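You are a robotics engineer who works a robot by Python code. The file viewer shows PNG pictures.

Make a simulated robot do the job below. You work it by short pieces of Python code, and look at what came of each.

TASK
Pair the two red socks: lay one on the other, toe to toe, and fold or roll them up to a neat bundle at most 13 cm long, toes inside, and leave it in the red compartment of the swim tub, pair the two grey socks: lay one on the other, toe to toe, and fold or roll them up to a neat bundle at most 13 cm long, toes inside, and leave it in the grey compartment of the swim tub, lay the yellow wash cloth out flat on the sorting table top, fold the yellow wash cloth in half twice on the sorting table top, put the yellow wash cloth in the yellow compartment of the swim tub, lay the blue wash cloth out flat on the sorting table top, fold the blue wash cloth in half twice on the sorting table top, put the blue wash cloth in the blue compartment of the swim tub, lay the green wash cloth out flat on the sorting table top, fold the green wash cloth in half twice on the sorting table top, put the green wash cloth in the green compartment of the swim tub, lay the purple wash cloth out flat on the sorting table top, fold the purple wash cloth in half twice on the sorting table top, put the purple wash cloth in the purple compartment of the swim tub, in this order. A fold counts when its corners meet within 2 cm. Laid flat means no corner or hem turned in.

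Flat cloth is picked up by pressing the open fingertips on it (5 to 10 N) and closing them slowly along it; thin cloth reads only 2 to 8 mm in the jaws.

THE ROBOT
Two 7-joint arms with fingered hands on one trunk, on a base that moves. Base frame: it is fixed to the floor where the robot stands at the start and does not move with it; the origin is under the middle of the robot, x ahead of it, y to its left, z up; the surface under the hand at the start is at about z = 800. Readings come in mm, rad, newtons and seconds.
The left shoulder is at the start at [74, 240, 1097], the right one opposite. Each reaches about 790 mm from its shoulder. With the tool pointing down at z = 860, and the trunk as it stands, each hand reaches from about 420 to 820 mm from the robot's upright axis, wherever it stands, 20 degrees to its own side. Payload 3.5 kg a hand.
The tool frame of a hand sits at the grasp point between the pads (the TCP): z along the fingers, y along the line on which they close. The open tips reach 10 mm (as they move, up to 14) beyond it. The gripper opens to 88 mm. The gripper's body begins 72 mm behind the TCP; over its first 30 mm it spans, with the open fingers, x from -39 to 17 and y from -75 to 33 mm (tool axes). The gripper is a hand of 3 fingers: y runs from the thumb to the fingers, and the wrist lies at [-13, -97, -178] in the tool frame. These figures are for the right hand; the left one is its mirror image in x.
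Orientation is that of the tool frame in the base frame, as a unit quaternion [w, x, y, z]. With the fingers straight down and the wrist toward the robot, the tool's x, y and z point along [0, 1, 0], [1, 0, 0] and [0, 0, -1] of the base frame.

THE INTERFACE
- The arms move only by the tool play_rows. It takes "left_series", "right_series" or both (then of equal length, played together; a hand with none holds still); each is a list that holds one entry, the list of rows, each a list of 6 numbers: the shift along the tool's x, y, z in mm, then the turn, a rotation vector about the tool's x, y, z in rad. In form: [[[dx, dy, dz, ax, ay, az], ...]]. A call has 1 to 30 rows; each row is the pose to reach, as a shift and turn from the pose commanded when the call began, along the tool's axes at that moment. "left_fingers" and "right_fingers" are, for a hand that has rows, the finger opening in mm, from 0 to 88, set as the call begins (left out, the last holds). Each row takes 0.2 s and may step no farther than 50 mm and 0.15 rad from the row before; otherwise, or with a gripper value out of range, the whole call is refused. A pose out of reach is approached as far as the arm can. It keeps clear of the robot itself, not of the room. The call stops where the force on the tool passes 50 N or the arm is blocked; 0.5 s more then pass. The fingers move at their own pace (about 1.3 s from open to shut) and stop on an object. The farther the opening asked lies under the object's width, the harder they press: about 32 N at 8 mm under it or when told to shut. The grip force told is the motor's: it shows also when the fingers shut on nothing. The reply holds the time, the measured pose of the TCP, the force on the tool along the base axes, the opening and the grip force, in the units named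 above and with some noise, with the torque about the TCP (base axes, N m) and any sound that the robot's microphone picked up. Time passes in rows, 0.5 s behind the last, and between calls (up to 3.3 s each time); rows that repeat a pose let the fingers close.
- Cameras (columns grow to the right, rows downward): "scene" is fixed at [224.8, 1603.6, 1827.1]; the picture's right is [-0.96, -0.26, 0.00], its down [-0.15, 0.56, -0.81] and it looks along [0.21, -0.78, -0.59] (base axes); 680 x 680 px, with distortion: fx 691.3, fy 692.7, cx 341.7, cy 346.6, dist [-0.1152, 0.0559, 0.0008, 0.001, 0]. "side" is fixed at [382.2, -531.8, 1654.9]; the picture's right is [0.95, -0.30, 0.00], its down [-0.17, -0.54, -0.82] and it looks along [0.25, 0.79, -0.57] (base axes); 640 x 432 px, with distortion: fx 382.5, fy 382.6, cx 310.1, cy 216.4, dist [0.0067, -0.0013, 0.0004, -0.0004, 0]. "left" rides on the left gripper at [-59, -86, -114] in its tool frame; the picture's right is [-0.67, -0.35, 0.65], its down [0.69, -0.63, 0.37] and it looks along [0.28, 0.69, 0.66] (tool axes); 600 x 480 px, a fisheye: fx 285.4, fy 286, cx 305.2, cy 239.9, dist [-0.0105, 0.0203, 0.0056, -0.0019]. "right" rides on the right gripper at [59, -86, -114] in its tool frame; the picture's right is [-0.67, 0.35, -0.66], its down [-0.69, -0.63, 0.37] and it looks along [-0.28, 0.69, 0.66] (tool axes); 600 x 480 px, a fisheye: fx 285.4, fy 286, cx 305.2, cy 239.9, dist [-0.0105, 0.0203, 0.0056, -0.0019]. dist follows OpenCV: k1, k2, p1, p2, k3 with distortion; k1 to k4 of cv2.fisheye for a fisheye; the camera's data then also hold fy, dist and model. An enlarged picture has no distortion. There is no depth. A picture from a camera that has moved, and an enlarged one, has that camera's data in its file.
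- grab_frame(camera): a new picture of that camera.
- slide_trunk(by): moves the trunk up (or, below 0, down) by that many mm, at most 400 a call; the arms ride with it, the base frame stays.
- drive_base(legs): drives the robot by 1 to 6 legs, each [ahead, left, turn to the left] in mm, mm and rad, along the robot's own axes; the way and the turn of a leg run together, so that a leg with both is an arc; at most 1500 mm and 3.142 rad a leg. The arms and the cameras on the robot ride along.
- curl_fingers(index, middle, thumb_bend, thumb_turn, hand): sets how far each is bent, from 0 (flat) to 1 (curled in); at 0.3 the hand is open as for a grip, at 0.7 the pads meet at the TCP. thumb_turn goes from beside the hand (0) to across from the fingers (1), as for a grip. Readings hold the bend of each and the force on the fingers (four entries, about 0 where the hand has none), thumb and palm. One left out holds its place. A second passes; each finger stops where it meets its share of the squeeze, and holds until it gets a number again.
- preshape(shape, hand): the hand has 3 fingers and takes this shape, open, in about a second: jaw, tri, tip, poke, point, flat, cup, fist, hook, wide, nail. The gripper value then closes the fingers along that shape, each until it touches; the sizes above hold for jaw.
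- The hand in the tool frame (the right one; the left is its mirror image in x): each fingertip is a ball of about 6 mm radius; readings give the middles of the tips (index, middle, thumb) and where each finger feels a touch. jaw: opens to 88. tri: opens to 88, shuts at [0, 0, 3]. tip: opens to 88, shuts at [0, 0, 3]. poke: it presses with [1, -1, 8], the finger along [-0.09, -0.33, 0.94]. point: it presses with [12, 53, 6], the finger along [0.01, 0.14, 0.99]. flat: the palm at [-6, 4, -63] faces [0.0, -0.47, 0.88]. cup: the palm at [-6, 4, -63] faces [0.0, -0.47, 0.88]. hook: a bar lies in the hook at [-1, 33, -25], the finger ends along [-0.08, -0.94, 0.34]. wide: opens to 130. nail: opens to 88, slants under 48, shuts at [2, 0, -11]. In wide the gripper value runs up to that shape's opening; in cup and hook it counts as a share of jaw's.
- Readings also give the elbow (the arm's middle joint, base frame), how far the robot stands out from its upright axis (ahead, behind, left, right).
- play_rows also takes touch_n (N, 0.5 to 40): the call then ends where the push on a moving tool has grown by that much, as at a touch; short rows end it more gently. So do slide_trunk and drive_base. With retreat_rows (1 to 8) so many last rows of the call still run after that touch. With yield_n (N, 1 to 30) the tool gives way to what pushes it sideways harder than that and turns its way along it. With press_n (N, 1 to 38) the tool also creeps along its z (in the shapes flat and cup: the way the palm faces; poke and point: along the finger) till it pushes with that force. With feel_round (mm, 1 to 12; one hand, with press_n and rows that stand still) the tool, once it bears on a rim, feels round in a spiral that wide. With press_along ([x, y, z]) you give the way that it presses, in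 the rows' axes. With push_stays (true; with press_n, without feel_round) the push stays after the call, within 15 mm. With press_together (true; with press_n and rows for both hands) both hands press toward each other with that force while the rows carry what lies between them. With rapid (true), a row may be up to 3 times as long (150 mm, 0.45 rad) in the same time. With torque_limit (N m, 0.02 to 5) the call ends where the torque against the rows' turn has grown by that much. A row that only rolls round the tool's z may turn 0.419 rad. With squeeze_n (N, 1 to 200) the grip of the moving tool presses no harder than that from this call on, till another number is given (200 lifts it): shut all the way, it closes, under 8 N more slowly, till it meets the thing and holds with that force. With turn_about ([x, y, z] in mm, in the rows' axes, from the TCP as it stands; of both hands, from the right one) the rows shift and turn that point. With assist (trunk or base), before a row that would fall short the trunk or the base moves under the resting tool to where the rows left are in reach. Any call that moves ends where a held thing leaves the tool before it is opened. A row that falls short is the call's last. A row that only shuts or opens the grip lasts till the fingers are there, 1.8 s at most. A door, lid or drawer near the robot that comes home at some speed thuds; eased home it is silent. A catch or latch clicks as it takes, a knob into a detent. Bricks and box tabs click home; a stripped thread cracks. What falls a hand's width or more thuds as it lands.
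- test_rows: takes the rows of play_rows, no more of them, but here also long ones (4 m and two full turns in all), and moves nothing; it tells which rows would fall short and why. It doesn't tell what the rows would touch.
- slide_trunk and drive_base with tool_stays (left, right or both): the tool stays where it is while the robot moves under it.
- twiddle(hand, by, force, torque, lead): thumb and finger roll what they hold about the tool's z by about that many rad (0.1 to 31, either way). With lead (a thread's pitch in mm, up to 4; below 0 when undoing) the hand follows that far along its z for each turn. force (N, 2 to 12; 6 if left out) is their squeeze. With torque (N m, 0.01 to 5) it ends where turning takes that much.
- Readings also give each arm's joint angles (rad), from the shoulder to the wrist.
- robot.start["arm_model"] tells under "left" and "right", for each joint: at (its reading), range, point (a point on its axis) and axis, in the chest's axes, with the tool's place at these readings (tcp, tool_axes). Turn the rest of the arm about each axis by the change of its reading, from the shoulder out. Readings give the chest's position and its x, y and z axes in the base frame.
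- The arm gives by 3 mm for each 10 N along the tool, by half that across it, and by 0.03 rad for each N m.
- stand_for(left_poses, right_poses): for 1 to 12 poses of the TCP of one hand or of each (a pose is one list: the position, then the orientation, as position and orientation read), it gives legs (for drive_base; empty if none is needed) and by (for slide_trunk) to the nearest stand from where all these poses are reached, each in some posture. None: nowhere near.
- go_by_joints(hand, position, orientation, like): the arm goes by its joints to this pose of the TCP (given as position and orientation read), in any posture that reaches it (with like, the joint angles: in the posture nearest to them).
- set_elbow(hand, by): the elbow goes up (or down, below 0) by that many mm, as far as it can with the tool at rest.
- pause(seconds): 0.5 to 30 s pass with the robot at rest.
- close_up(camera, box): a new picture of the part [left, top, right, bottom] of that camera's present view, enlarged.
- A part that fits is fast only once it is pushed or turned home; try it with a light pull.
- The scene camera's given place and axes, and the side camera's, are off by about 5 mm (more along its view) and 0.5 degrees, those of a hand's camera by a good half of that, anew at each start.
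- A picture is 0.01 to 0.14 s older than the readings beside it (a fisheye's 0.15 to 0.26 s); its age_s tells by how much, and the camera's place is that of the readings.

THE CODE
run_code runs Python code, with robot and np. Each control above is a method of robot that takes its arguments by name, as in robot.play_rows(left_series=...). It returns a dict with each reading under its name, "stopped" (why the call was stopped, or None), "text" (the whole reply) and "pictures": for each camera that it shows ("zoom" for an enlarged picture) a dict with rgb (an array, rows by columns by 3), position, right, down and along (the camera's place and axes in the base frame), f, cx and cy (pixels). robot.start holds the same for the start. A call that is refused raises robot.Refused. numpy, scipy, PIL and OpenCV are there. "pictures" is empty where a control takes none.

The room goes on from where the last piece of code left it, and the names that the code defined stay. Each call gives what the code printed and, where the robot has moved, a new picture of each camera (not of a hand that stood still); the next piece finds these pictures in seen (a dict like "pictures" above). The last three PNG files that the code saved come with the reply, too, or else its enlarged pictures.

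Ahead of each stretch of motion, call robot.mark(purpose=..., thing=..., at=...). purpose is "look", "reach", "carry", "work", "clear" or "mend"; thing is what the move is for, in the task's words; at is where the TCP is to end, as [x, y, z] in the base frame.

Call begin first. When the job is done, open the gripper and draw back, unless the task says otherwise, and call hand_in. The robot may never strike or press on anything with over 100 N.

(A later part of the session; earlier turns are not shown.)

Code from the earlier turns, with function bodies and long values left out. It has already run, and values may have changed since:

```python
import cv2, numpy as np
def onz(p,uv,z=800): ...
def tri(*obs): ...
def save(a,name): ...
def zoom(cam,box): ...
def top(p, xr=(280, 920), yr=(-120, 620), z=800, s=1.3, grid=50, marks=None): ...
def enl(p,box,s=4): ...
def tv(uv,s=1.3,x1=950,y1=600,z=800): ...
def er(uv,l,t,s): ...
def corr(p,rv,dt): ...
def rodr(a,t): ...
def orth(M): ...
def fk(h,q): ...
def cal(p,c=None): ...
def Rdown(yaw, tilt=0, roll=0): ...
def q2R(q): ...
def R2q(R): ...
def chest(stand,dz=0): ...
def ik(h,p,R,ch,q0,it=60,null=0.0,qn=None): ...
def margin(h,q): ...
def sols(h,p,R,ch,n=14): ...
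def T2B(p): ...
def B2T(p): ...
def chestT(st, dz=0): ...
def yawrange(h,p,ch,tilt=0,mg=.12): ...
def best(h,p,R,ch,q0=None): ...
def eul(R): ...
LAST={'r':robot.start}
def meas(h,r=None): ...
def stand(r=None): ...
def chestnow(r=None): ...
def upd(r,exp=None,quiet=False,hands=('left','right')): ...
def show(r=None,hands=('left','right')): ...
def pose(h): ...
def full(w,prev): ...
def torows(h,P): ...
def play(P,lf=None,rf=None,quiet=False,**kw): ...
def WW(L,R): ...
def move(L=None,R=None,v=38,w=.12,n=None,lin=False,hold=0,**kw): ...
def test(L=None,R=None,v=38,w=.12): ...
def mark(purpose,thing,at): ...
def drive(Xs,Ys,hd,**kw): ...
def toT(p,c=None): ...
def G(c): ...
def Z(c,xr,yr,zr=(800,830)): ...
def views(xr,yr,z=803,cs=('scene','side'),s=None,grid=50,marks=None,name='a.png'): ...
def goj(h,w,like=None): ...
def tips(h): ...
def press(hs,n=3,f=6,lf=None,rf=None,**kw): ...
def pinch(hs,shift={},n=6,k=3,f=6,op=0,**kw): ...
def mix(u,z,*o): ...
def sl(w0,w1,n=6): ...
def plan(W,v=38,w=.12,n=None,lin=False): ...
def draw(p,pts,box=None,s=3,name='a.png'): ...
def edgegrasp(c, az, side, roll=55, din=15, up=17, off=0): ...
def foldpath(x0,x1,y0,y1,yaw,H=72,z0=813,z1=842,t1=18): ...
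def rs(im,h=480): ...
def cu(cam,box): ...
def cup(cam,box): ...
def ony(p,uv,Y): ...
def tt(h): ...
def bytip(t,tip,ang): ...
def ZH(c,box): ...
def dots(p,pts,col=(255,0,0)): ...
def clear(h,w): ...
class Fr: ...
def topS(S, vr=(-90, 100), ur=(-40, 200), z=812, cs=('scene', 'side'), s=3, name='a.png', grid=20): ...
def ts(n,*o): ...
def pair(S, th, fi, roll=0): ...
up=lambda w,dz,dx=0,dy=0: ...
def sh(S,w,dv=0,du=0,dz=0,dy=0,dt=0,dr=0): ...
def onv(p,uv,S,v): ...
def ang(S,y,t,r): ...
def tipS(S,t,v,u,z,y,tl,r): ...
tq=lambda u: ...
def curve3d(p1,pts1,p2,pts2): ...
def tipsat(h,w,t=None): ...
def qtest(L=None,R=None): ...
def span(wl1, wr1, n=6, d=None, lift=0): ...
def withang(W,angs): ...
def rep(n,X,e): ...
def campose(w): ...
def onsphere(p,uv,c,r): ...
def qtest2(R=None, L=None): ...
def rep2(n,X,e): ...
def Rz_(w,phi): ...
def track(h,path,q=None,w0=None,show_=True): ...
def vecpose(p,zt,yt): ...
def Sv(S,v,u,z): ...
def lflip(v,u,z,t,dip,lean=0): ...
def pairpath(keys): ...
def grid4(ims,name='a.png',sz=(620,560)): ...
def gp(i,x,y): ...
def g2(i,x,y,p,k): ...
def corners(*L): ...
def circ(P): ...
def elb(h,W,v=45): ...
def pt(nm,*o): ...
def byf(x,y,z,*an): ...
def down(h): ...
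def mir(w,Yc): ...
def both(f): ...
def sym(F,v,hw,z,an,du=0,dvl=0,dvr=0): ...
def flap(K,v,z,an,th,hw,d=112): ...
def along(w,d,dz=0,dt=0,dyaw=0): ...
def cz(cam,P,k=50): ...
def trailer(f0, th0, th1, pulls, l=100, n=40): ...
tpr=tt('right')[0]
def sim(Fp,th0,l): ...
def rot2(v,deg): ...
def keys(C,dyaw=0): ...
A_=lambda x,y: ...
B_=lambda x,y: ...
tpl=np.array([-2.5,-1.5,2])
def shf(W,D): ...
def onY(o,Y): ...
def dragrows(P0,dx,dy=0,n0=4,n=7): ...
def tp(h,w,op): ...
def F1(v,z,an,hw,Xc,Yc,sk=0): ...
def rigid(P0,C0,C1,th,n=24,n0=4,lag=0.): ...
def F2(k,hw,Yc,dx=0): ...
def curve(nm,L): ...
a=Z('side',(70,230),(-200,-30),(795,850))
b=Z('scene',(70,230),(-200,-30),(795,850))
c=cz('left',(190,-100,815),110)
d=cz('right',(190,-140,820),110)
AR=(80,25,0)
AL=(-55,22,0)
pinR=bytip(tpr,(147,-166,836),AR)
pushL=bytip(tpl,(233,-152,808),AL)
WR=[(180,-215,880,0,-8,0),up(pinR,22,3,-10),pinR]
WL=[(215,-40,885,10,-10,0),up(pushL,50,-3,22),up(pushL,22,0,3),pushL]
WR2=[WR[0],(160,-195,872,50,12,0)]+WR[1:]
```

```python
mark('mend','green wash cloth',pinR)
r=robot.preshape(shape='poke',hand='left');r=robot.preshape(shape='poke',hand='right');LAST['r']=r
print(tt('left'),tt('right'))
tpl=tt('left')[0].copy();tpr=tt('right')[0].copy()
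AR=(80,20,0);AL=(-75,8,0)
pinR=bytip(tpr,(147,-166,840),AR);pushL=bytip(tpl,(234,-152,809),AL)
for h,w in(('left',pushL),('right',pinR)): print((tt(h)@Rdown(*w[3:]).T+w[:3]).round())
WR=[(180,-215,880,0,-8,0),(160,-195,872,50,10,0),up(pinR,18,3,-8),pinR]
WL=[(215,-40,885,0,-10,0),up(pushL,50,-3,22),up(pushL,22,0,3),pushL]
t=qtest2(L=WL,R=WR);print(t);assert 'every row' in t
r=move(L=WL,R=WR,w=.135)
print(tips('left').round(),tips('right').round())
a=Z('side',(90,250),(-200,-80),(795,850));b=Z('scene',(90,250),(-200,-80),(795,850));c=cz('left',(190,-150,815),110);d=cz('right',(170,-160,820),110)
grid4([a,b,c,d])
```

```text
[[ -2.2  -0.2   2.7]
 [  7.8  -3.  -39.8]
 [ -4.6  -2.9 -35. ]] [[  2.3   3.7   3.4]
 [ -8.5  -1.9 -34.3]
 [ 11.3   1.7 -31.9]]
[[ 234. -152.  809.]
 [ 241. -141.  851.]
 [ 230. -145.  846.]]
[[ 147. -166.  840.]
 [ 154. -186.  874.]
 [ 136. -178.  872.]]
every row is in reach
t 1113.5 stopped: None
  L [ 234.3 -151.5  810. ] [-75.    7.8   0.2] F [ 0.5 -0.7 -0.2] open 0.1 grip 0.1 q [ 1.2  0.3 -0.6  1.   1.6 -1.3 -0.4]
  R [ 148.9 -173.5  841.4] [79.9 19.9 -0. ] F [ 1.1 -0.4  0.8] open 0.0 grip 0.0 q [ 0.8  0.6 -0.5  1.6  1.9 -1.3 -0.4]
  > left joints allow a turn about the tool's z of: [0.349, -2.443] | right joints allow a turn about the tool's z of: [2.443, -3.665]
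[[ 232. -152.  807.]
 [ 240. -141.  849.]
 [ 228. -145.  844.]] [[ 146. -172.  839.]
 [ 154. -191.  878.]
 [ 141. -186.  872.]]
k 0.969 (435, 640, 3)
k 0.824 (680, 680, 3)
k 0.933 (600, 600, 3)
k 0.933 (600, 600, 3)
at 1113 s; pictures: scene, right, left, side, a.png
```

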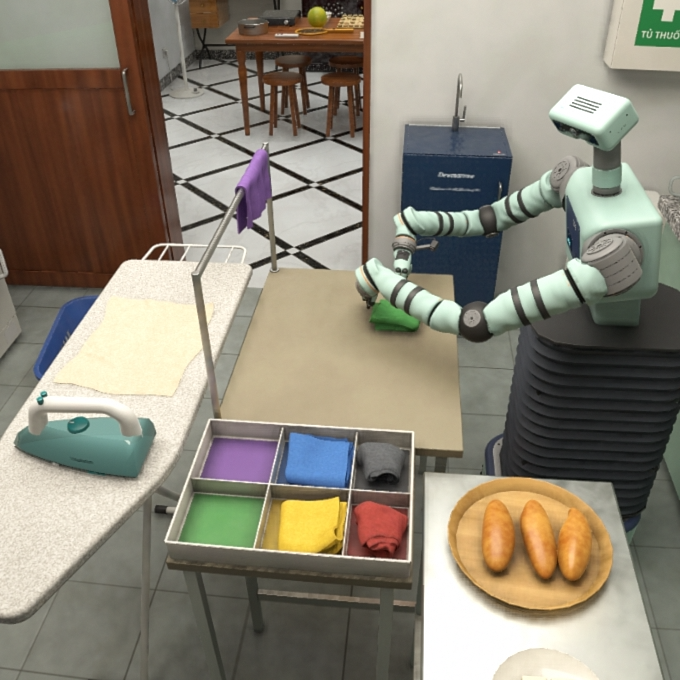

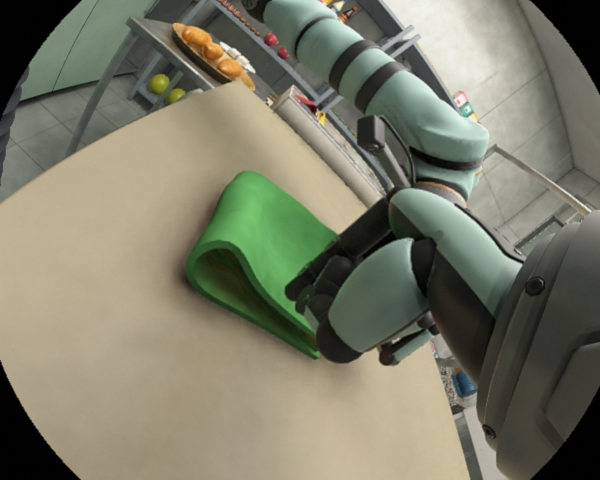

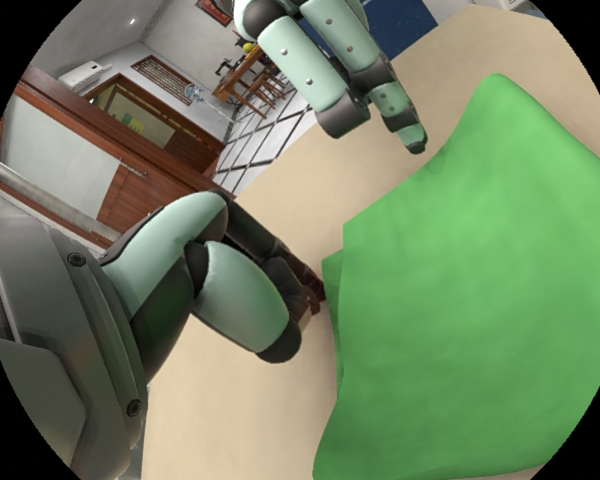

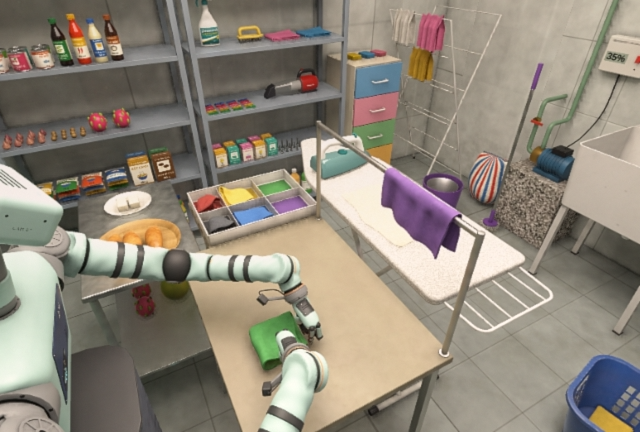

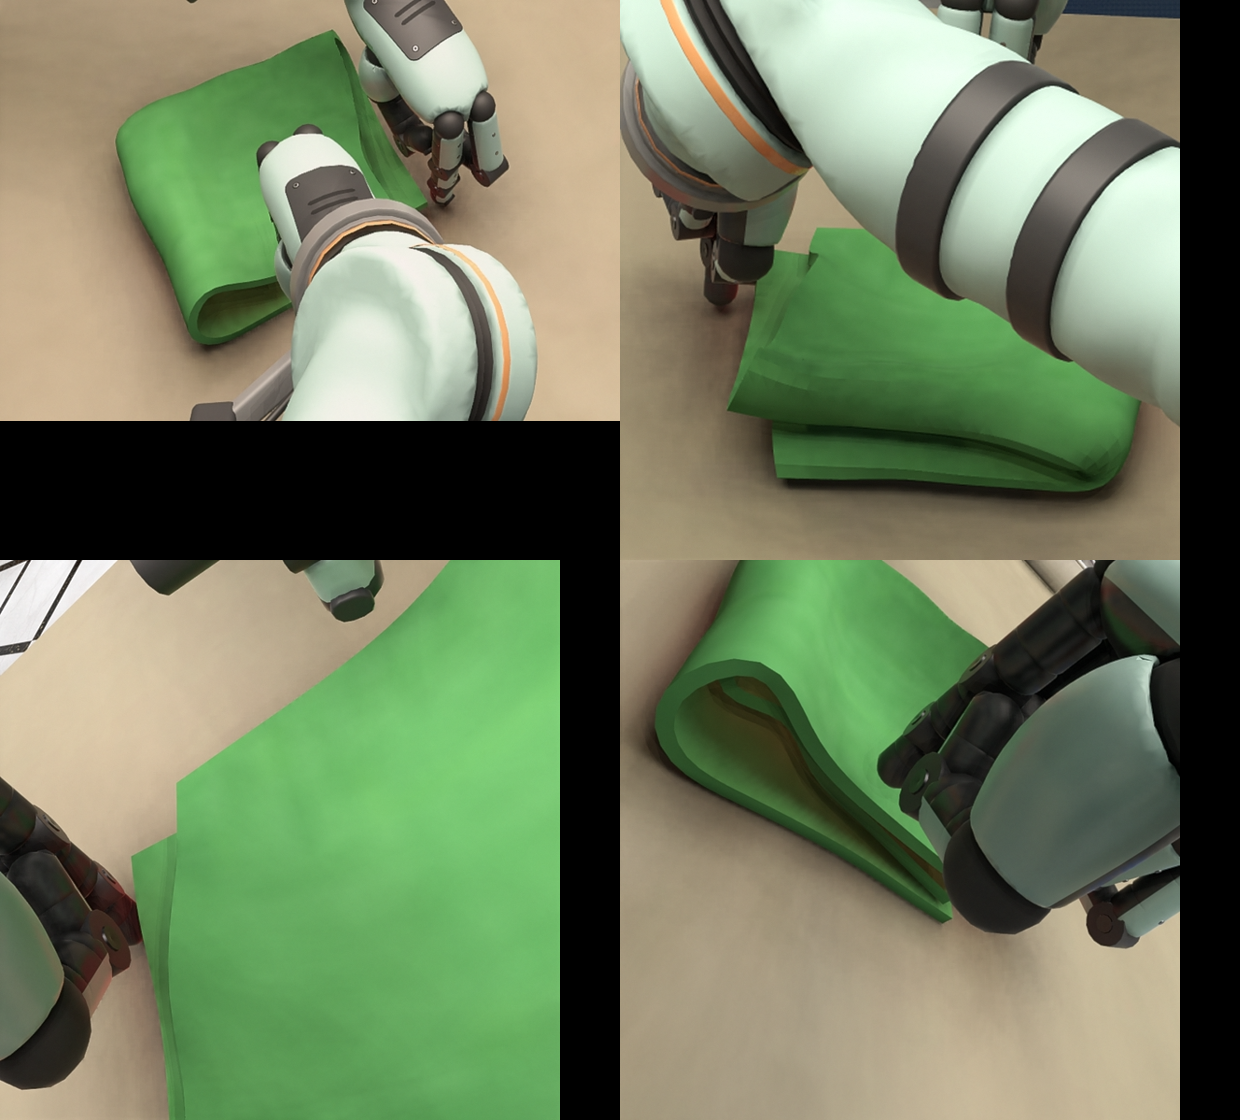

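```python
def cc(i,A_,j,B_,n=60):
    A_=np.array(A_,float);B_=np.array(B_,float)
    s=np.r_[0,np.cumsum(np.linalg.norm(np.diff(B_,axis=0),axis=1))];Bs=np.c_[np.interp(np.linspace(0,s[-1],n),s,B_[:,0]),np.interp(np.linspace(0,s[-1],n),s,B_[:,1])]
    out=[]
    for u in A_:
        res=[tri(gp(i,*u),gp(j,*v)) for v in Bs];k=int(np.argmin([e[0] for X,e in res]));out.append(np.r_[res[k][0],res[k][1][0]])
    return np.array(out)
print(cc(2,[(240,742),(300,702),(350,664),(390,628),(425,592)],3,[(760,663),(785,680),(805,712),(828,760),(850,795),(880,830),(935,878)]).round())
print(tt('left'),tt('right'),tips('right').round(1),tips('left').round(1))
print(onz(*gp(2,177,784),818).round(),onz(*gp(2,132,856),812).round())
```

```text
[[ 183. -174.  815.    0.]
 [ 167. -173.  817.    0.]
 [ 154. -172.  819.    0.]
 [ 144. -171.  821.    0.]
 [ 136. -170.  824.    0.]]
[[ -2.2  -0.2   2.7]
 [  7.8  -3.  -39.8]
 [ -4.6  -2.9 -35. ]] [[  2.8   0.3   2.8]
 [ -8.2  -3.2 -40. ]
 [  5.2  -2.9 -33.4]] [[ 146.3 -171.7  838.9]
 [ 154.  -191.3  877.9]
 [ 141.3 -186.4  871.8]] [[ 232.2 -152.2  807.3]
 [ 239.6 -141.4  849.1]
 [ 227.8 -145.4  844.3]]
[ 202. -172.  818.] [ 223. -165.  812.]
at 1113 s; pictures: none, as the robot has not moved
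```

```python
tpr=tt('right')[0].copy();tpl=tt('left')[0].copy()
pinR=bytip(tpr,(150,-163,822),AR)
mark('mend','green wash cloth',pinR)
r=move(R=[bytip(tpr,(147,-163,833),AR),pinR],v=12,quiet=True)
r=play({'right':np.array([pinR]*5)},press_n=1.5,press_along=down('right'),push_stays=True)
print(tips('right').round(1))
r=move(L=[bytip(tpl,(214,-154,808.5),AL)],v=4)
print(tips('left').round(1),tips('right').round(1))
a=Z('side',(90,250),(-200,-80),(795,850));b=Z('scene',(90,250),(-200,-80),(795,850));c=cz('left',(190,-150,815),110);d=cz('right',(170,-160,820),110)
grid4([a,b,c,d])
```

```text
t 1115.8 stopped: None
  R [ 153.5 -164.4  823.9] [79.9 19.9 -0. ] F [0.5 0.8 0. ] open 0.0 grip 0.0 q [ 0.8  0.6 -0.5  1.5  1.8 -1.3 -0.5]
  > right joints allow a turn about the tool's z of: [2.269, -3.665]
[[ 151.  -162.7  821.4]
 [ 158.7 -182.2  860.4]
 [ 145.9 -177.4  854.3]]
t 1117.6 stopped: None
  L [ 216.3 -155.1  811.5] [-75.    7.8   0.2] F [0.1 0.5 0.3] open 0.1 grip 0.0 q [ 1.1  0.3 -0.6  1.1  1.6 -1.3 -0.3]
  > left joints allow a turn about the tool's z of: [0.524, -2.094]
[[ 214.2 -155.9  808.8]
 [ 221.5 -145.1  850.6]
 [ 209.7 -149.   845.8]] [[ 151.7 -162.3  819.1]
 [ 158.7 -181.1  858.1]
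 [ 145.9 -176.3  852. ]]
k 0.969 (435, 640, 3)
k 0.824 (680, 680, 3)
k 0.933 (600, 600, 3)
k 0.933 (600, 600, 3)
at 1118 s; pictures: scene, right, left, side, a.png
```

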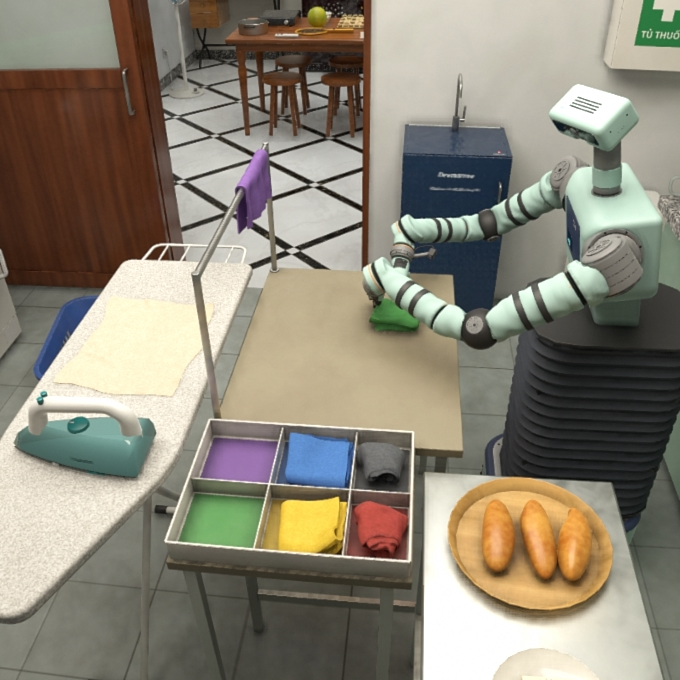

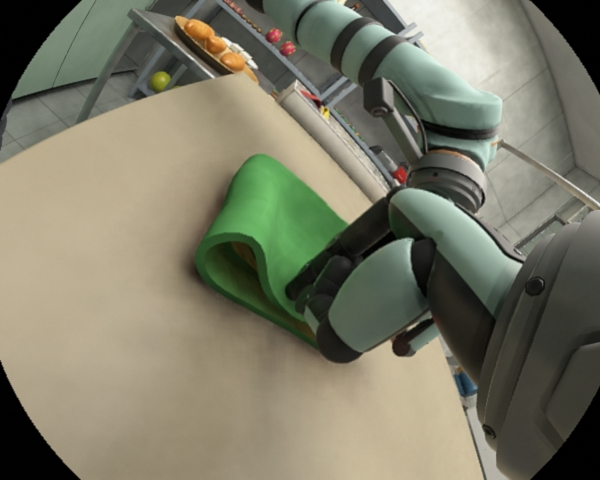

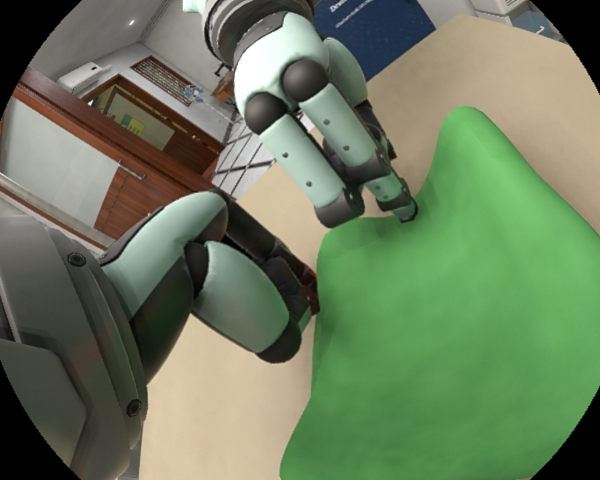

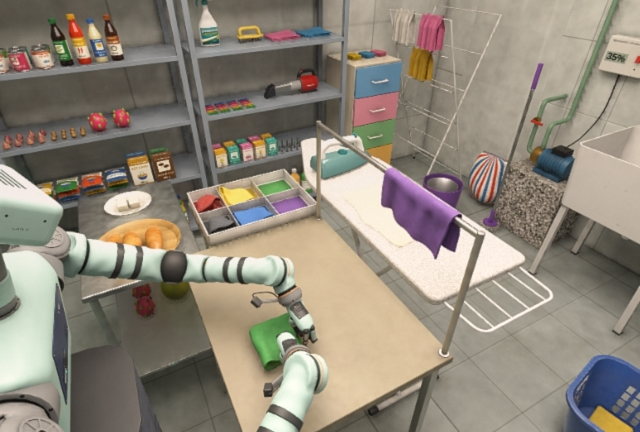

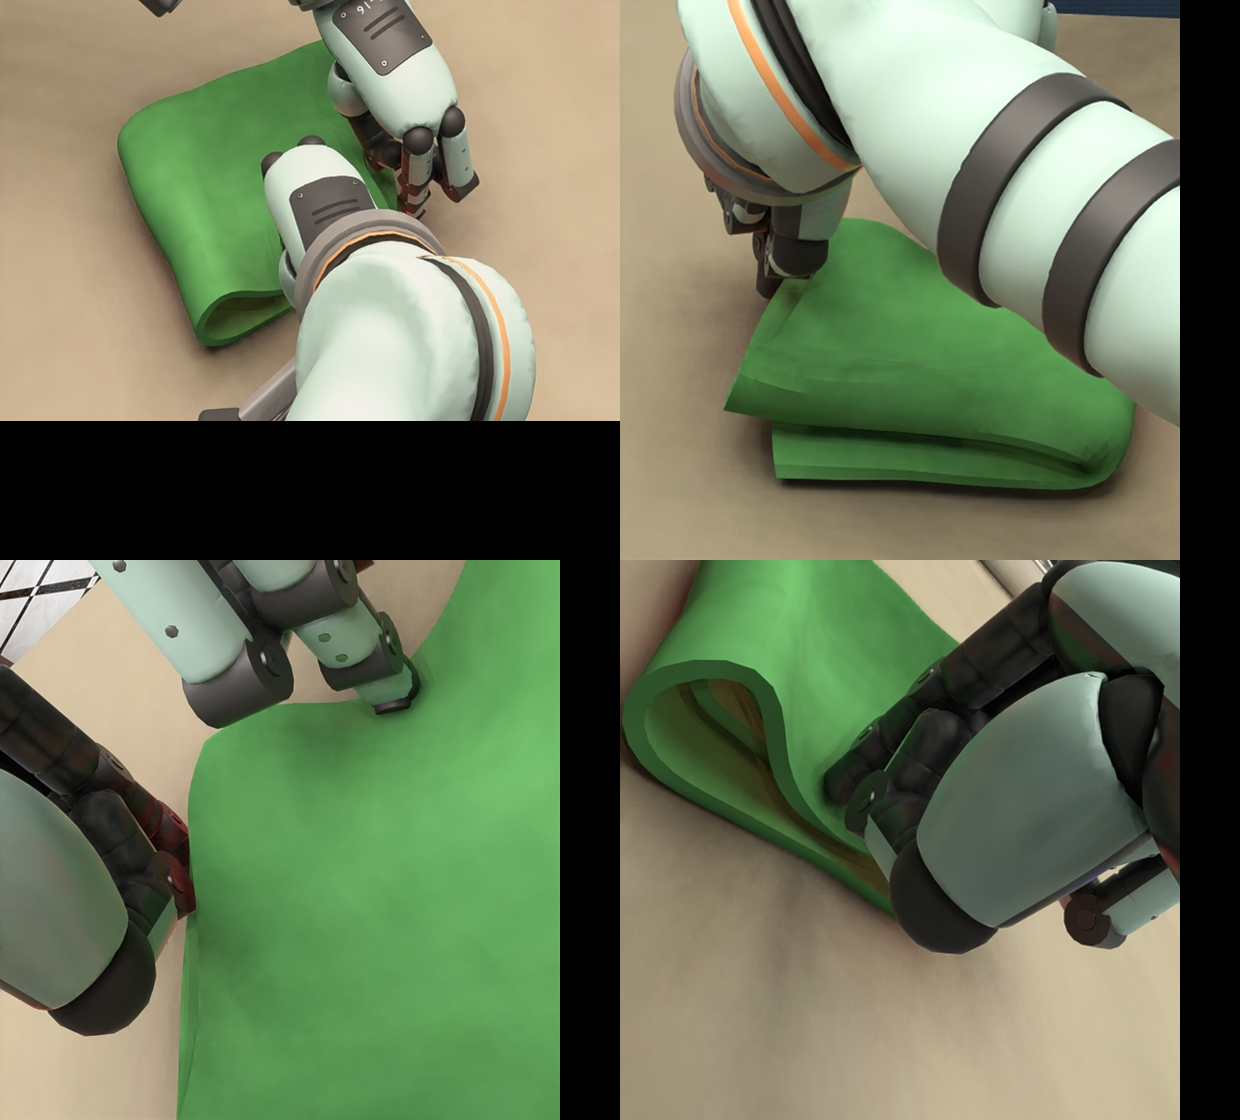

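```python
r=move(R=[bytip(tpr,(152,-163,828),AR),bytip(tpr,(160,-160,845),AR)],v=8)
print(tips('left').round(1),tips('right').round(1))
a=Z('side',(90,250),(-200,-80),(795,850));b=Z('scene',(90,250),(-200,-80),(795,850));c=cz('left',(190,-150,815),110);d=cz('right',(170,-160,820),110)
grid4([a,b,c,d])
```

```text
t 1119.5 stopped: None
  R [ 159.9 -161.9  846.1] [79.9 19.9 -0. ] F [ 0.6  0.5 -0.1] open 0.0 grip 0.0 q [ 0.8  0.6 -0.5  1.5  1.9 -1.3 -0.5]
  > right joints allow a turn about the tool's z of: [2.443, -3.665]
[[ 214.2 -156.   808.8]
 [ 221.5 -145.2  850.6]
 [ 209.7 -149.1  845.8]] [[ 158.6 -160.   843.4]
 [ 165.1 -179.8  882.6]
 [ 152.3 -174.9  876.5]]
k 0.969 (435, 640, 3)
k 0.824 (680, 680, 3)
k 0.933 (600, 600, 3)
k 0.933 (600, 600, 3)
at 1119 s; pictures: scene, right, side, a.png
```

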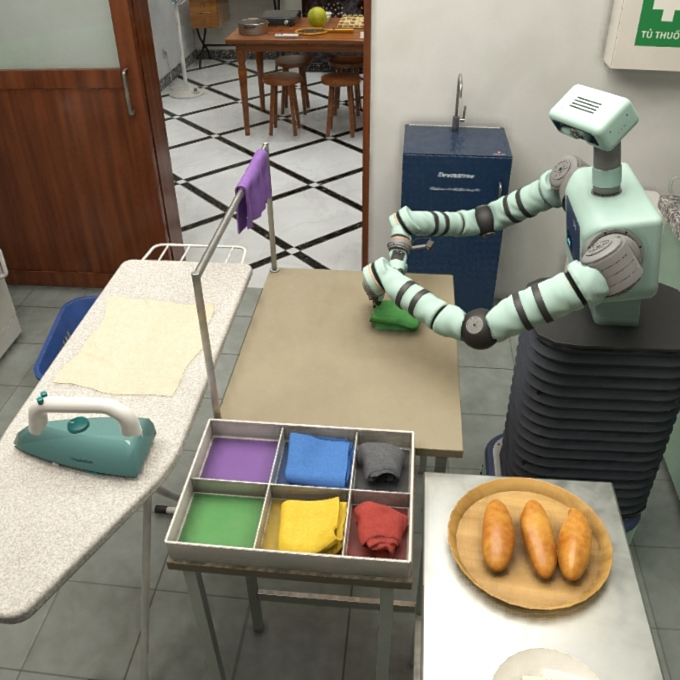

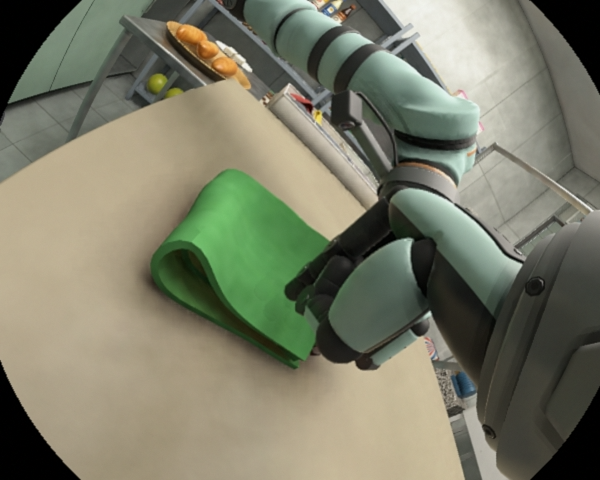

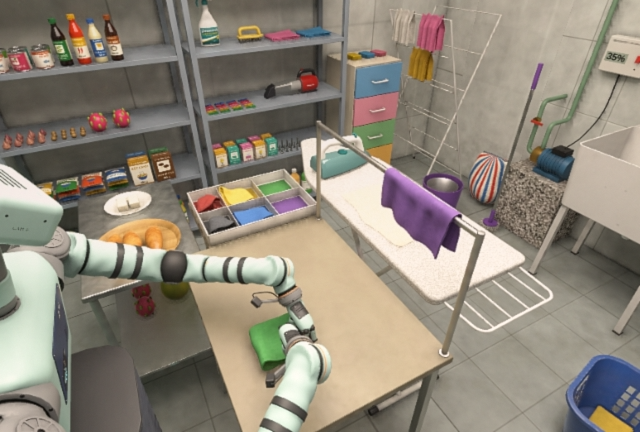

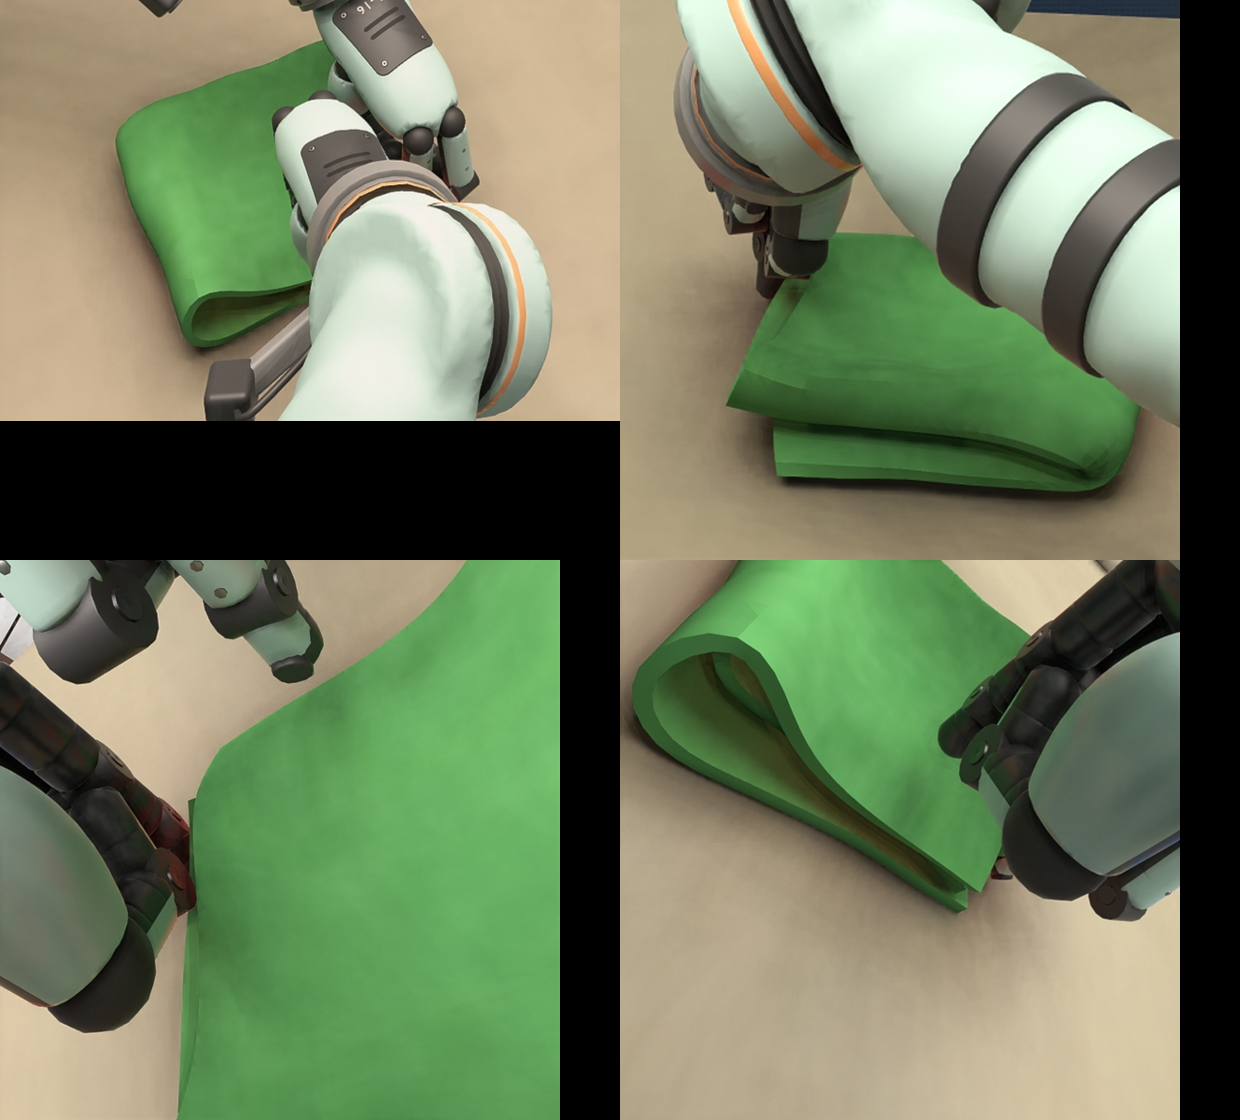

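```python
pt('T1',gp(2,221,748),gp(3,980,890));print('T2',onz(*gp(2,189,800),812).round(),'T4',onz(*gp(3,962,910),800.5).round())
AL2=(-70,8,0)
WL=[bytip(tpl,(226,-154,818),AL),bytip(tpl,(222,-125,852),AL),bytip(tpl,(165,-90,862),AL2),bytip(tpl,(135,-80,852),AL2)]
t=qtest2(L=WL);print(t);assert 'every row' in t
mark('reach','green wash cloth',WL[-1])
r=move(L=WL,v=28)
a=Z('side',(70,240),(-200,-30),(795,850));b=Z('scene',(70,240),(-200,-30),(795,850));c=cz('left',(205,-165,812),45);d=cz('right',(205,-165,812),45)
grid4([a,b,c,d])
```

```text
T1 [ 197. -177.  815.] [1.7, 1.7]
T2 [ 210. -169.  812.] T4 [ 207. -173.  800.]
every row is in reach
t 1121.5 stopped: None
  L [137.4 -77.  855.7] [-70.    7.8  -0. ] F [-0.9  0.1 -0.2] open 0.1 grip 0.0 q [ 0.9  0.6 -0.6  1.8  1.6 -1.4  0.1]
  > left joints allow a turn about the tool's z of: [4.189, -2.094]
k 0.969 (435, 640, 3)
k 0.824 (680, 680, 3)
k 0.933 (600, 600, 3)
k 0.933 (600, 600, 3)
at 1122 s; pictures: scene, left, side, a.png
```

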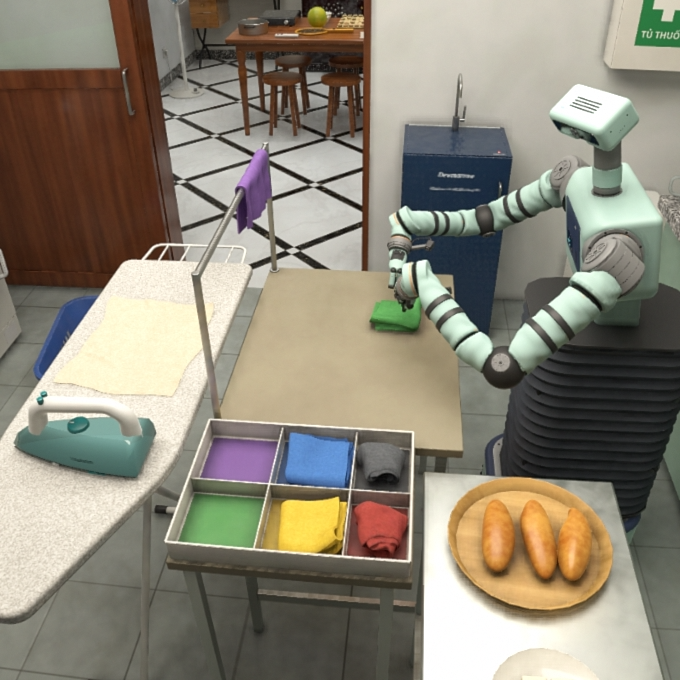

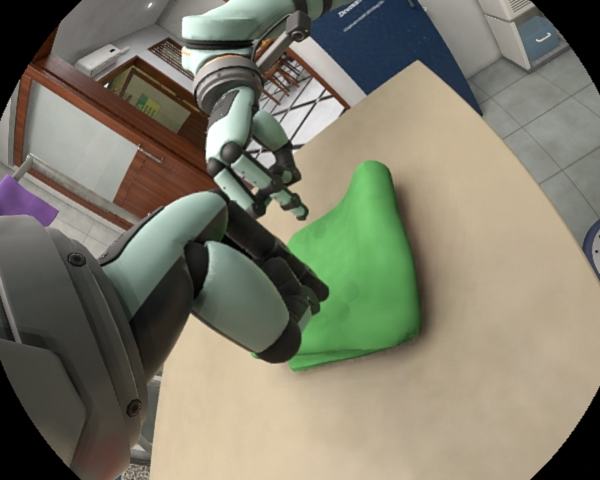

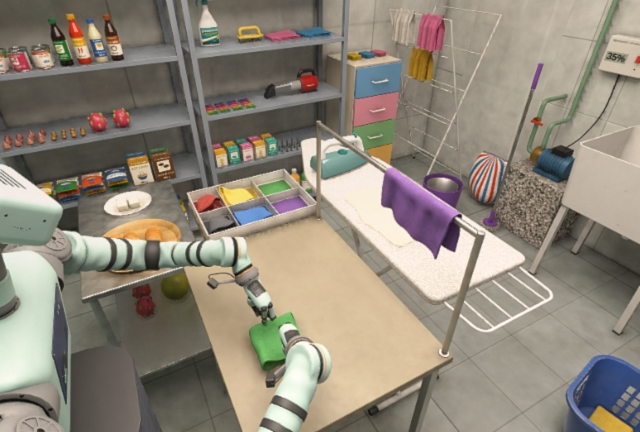

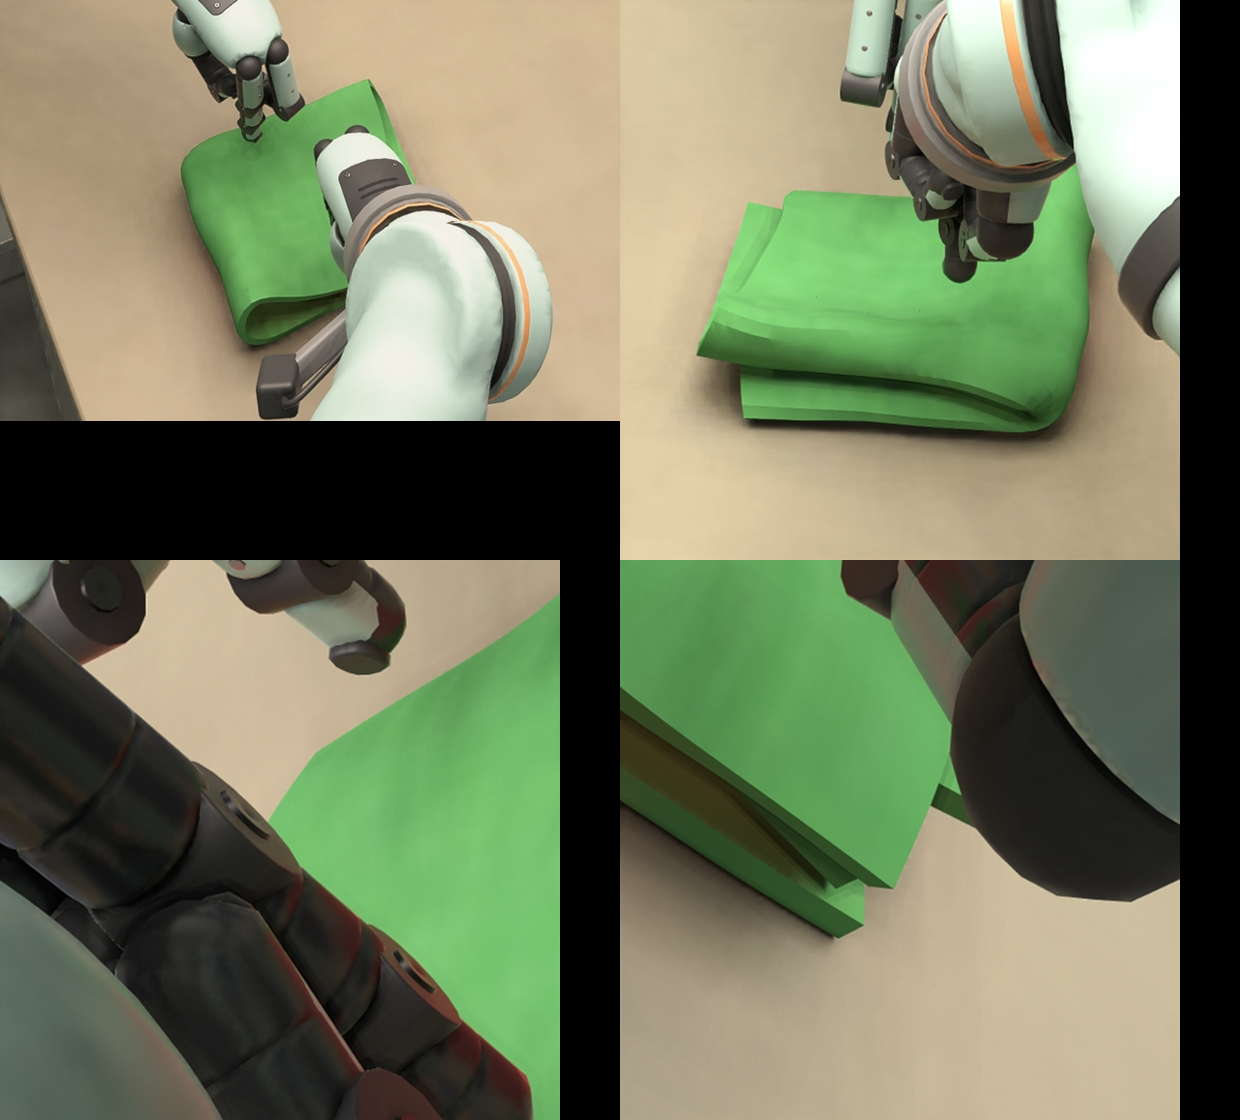

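```python
T1=pt('T1',gp(1,791,191),gp(2,318,752),gp(3,893,888))
print('T2',onz(*gp(1,748,203),812).round(),onz(*gp(1,748,203),810).round(),onz(*gp(1,748,203),814).round())
print('T4',onz(*gp(3,863,897),804.5).round(),onz(*gp(3,838,938),800).round(),'T3',onz(*gp(3,840,886),805).round())
pt('Ctop',gp(0,369,79),gp(1,697,354));print('Cbot',onz(*gp(1,743,417),803).round())
print(onY(gp(1,1075,380),-55).round(),onz(*gp(0,181,170),820).round(),onz(*gp(0,238,330),820).round())
pr=G('right');save(cz('right',(190,-165,812),90)['rgb'],'b.png')
```

```text
T1 [ 198. -178.  815.] [0.6, 1.9, 1.5]
T2 [ 213. -173.  812.] [ 213. -177.  810.] [ 213. -170.  814.]
T4 [ 206. -172.  804.] [ 206. -175.  800.] T3 [ 201. -173.  805.]
Ctop [223. -54. 827.] [0.8, 0.8]
Cbot [208. -52. 803.]
[ 96. -55. 824.] [ 97. -59. 820.] [  88. -174.  820.]
at 1122 s; pictures: b.png
```

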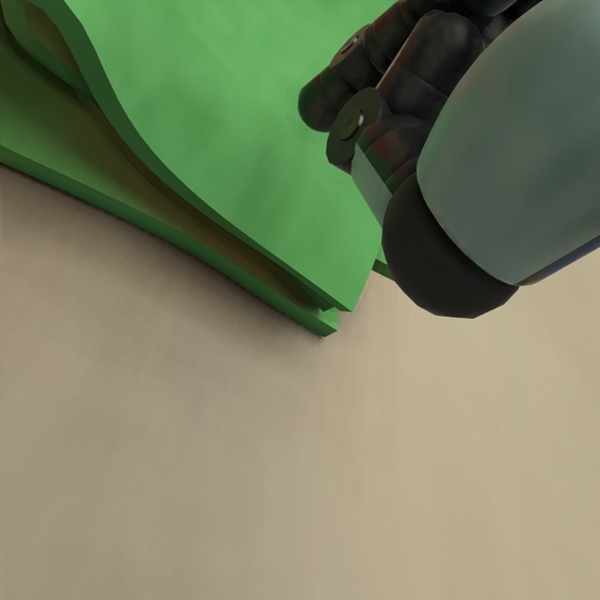

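```python
def rigid2(t,tip0,ang,C0,C1,th,n=20,n0=4,lag=0.):
    R_=rigid(tuple(tip0)+tuple(ang),C0,C1,th,n,n0,lag)
    return np.array([bytip(t,w[:3],ang) for w in R_])
C0=np.array([150,-114.])
AL2=(-70,20,0);AR=(80,20,0)
for Yc_ in (-114,-70,-30):
    C1=np.array([32,Yc_])
    RL=rigid2(tpl,(130,-80,827),AL2,C0,C1,-90.5,lag=.3);RR=rigid2(tpr,(172,-138,826),AR,C0,C1,-90.5,lag=.3)
    print(Yc_,qtest2(L=[tuple(x) for x in RL[3::4]],R=[tuple(x) for x in RR[3::4]]))
    g=(7,Yc_-48+18,806,0,40,-3)
    W=[tuple(RL[-1]),(40,Yc_,860,-35,28,0),(-20,Yc_-25,840,-8,38,-3),g]
    print(qtest2(L=W));elb('left',W)
```

```text
-114 every row is in reach
every row is in reach
left elbow lowest [-304.  134.  807.    0.] end [-298.  130.  807.    0.] maxerr 0.0 q [ 0.2  0.1 -1.1  2.  -0.7 -1.5  1.5]
-70 every row is in reach
every row is in reach
left elbow lowest [-319.  164.  810.    0.] end [-319.  164.  810.    0.] maxerr 0.0 q [ 0.1  0.2 -1.   2.1 -0.7 -1.4  1.5]
-30 every row is in reach
every row is in reach
left elbow lowest [-340.  193.  816.    0.] end [-340.  193.  816.    0.] maxerr 0.0 q [ 0.   0.3 -0.9  2.2 -0.7 -1.3  1.4]
at 1122 s; pictures: scene, side
```

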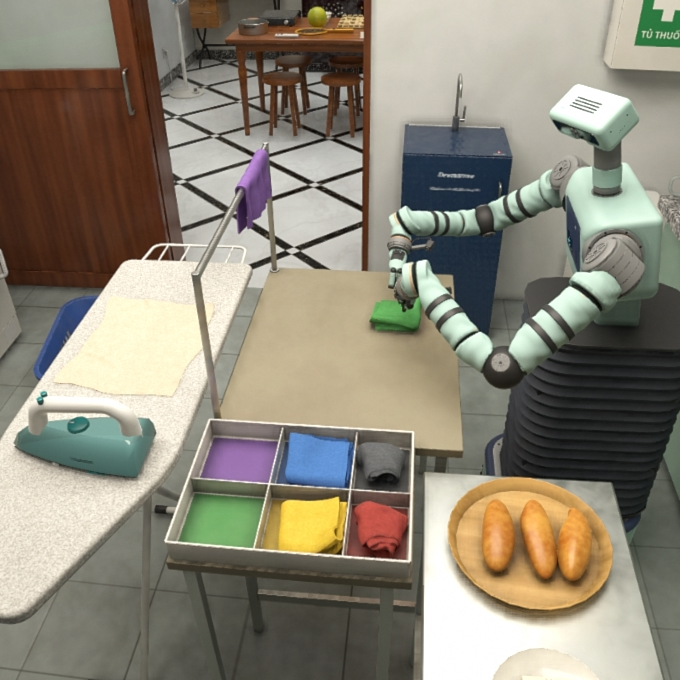

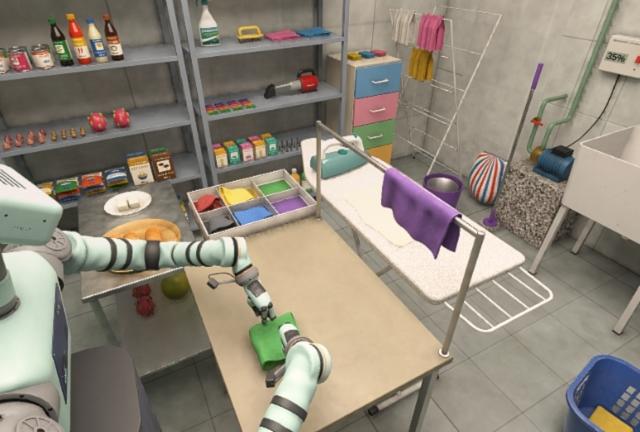

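```python
C1=np.array([32,-55.])
RL=rigid2(tpl,(130,-80,826),AL2,C0,C1,-90.5,lag=.3,n0=5);RR=rigid2(tpr,(172,-138,825),AR,C0,C1,-90.5,lag=.3,n0=5)
mark('reach','green wash cloth',RL[0])
r=move(L=[up(RL[0],14),RL[0]],R=[up(RR[0],14,-2,-4),RR[0]],v=14)
print(tips('left')[0].round(1),tips('right')[0].round(1))
mark('work','green wash cloth',RL[-1])
r=play({'left':RL,'right':RR},press_n=2.5,press_along=[0,float(-np.sin(np.radians(20))),float(np.cos(np.radians(20)))])
print(down('left'),down('right'))
print(tips('left')[0].round(1),tips('right')[0].round(1))
a=Z('side',(-50,110),(-140,30),(790,850));b=Z('scene',(-50,110),(-140,30),(790,850));c=cz('left',(10,-70,812),130);d=cz('right',(0,-80,812),130)
grid4([a,b,c,d])
```

```text
t 1123.1 stopped: None
  L [131.1 -78.3 827.4] [-70.   20.    0.1] F [0.  0.1 0.5] open 0.1 grip 0.1 q [ 0.7  0.5 -0.5  1.8  1.5 -1.2 -0.2]
  R [ 176.4 -140.1  828. ] [79.9 19.9 -0. ] F [-0.1  0.1 -0.8] open 0.0 grip 0.0 q [ 0.9  0.5 -0.5  1.4  1.8 -1.3 -0.5]
  > left joints allow a turn about the tool's z of: [4.014, -1.571] | right joints allow a turn about the tool's z of: [2.269, -3.491]
[129.3 -79.7 824.8] [ 175.  -138.1  825.3]
t 1128.6 stopped: None
  L [ 67.5 -33.5 822.1] [-69.9  20.1  -0.1] F [0.9 0.1 2. ] open 0.1 grip 0.1 q [ 0.5  0.7 -0.4  2.   1.5 -1.2 -0.2]
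  R [  8.8 -78.  822.6] [79.8 19.9 -0.1] F [1.1 0.5 2.1] open 0.0 grip 0.1 q [ 0.6  0.5 -0.7  2.1  1.4 -1.2 -0. ]
  > left joints allow a turn about the tool's z of: [4.189, -1.571] | right joints allow a turn about the tool's z of: [1.396, -4.189]
[0.0, -0.34202014332566855, 0.9396926207859084] [-1.0432683836668714e-16, -0.34202014332566877, 0.9396926207859083]
[ 67.1 -36.1 819.3] [  6.9 -77.2 820.6]
k 0.969 (435, 640, 3)
k 0.824 (680, 680, 3)
k 0.933 (600, 600, 3)
k 0.933 (600, 600, 3)
at 1129 s; pictures: scene, right, left, side, a.png
```

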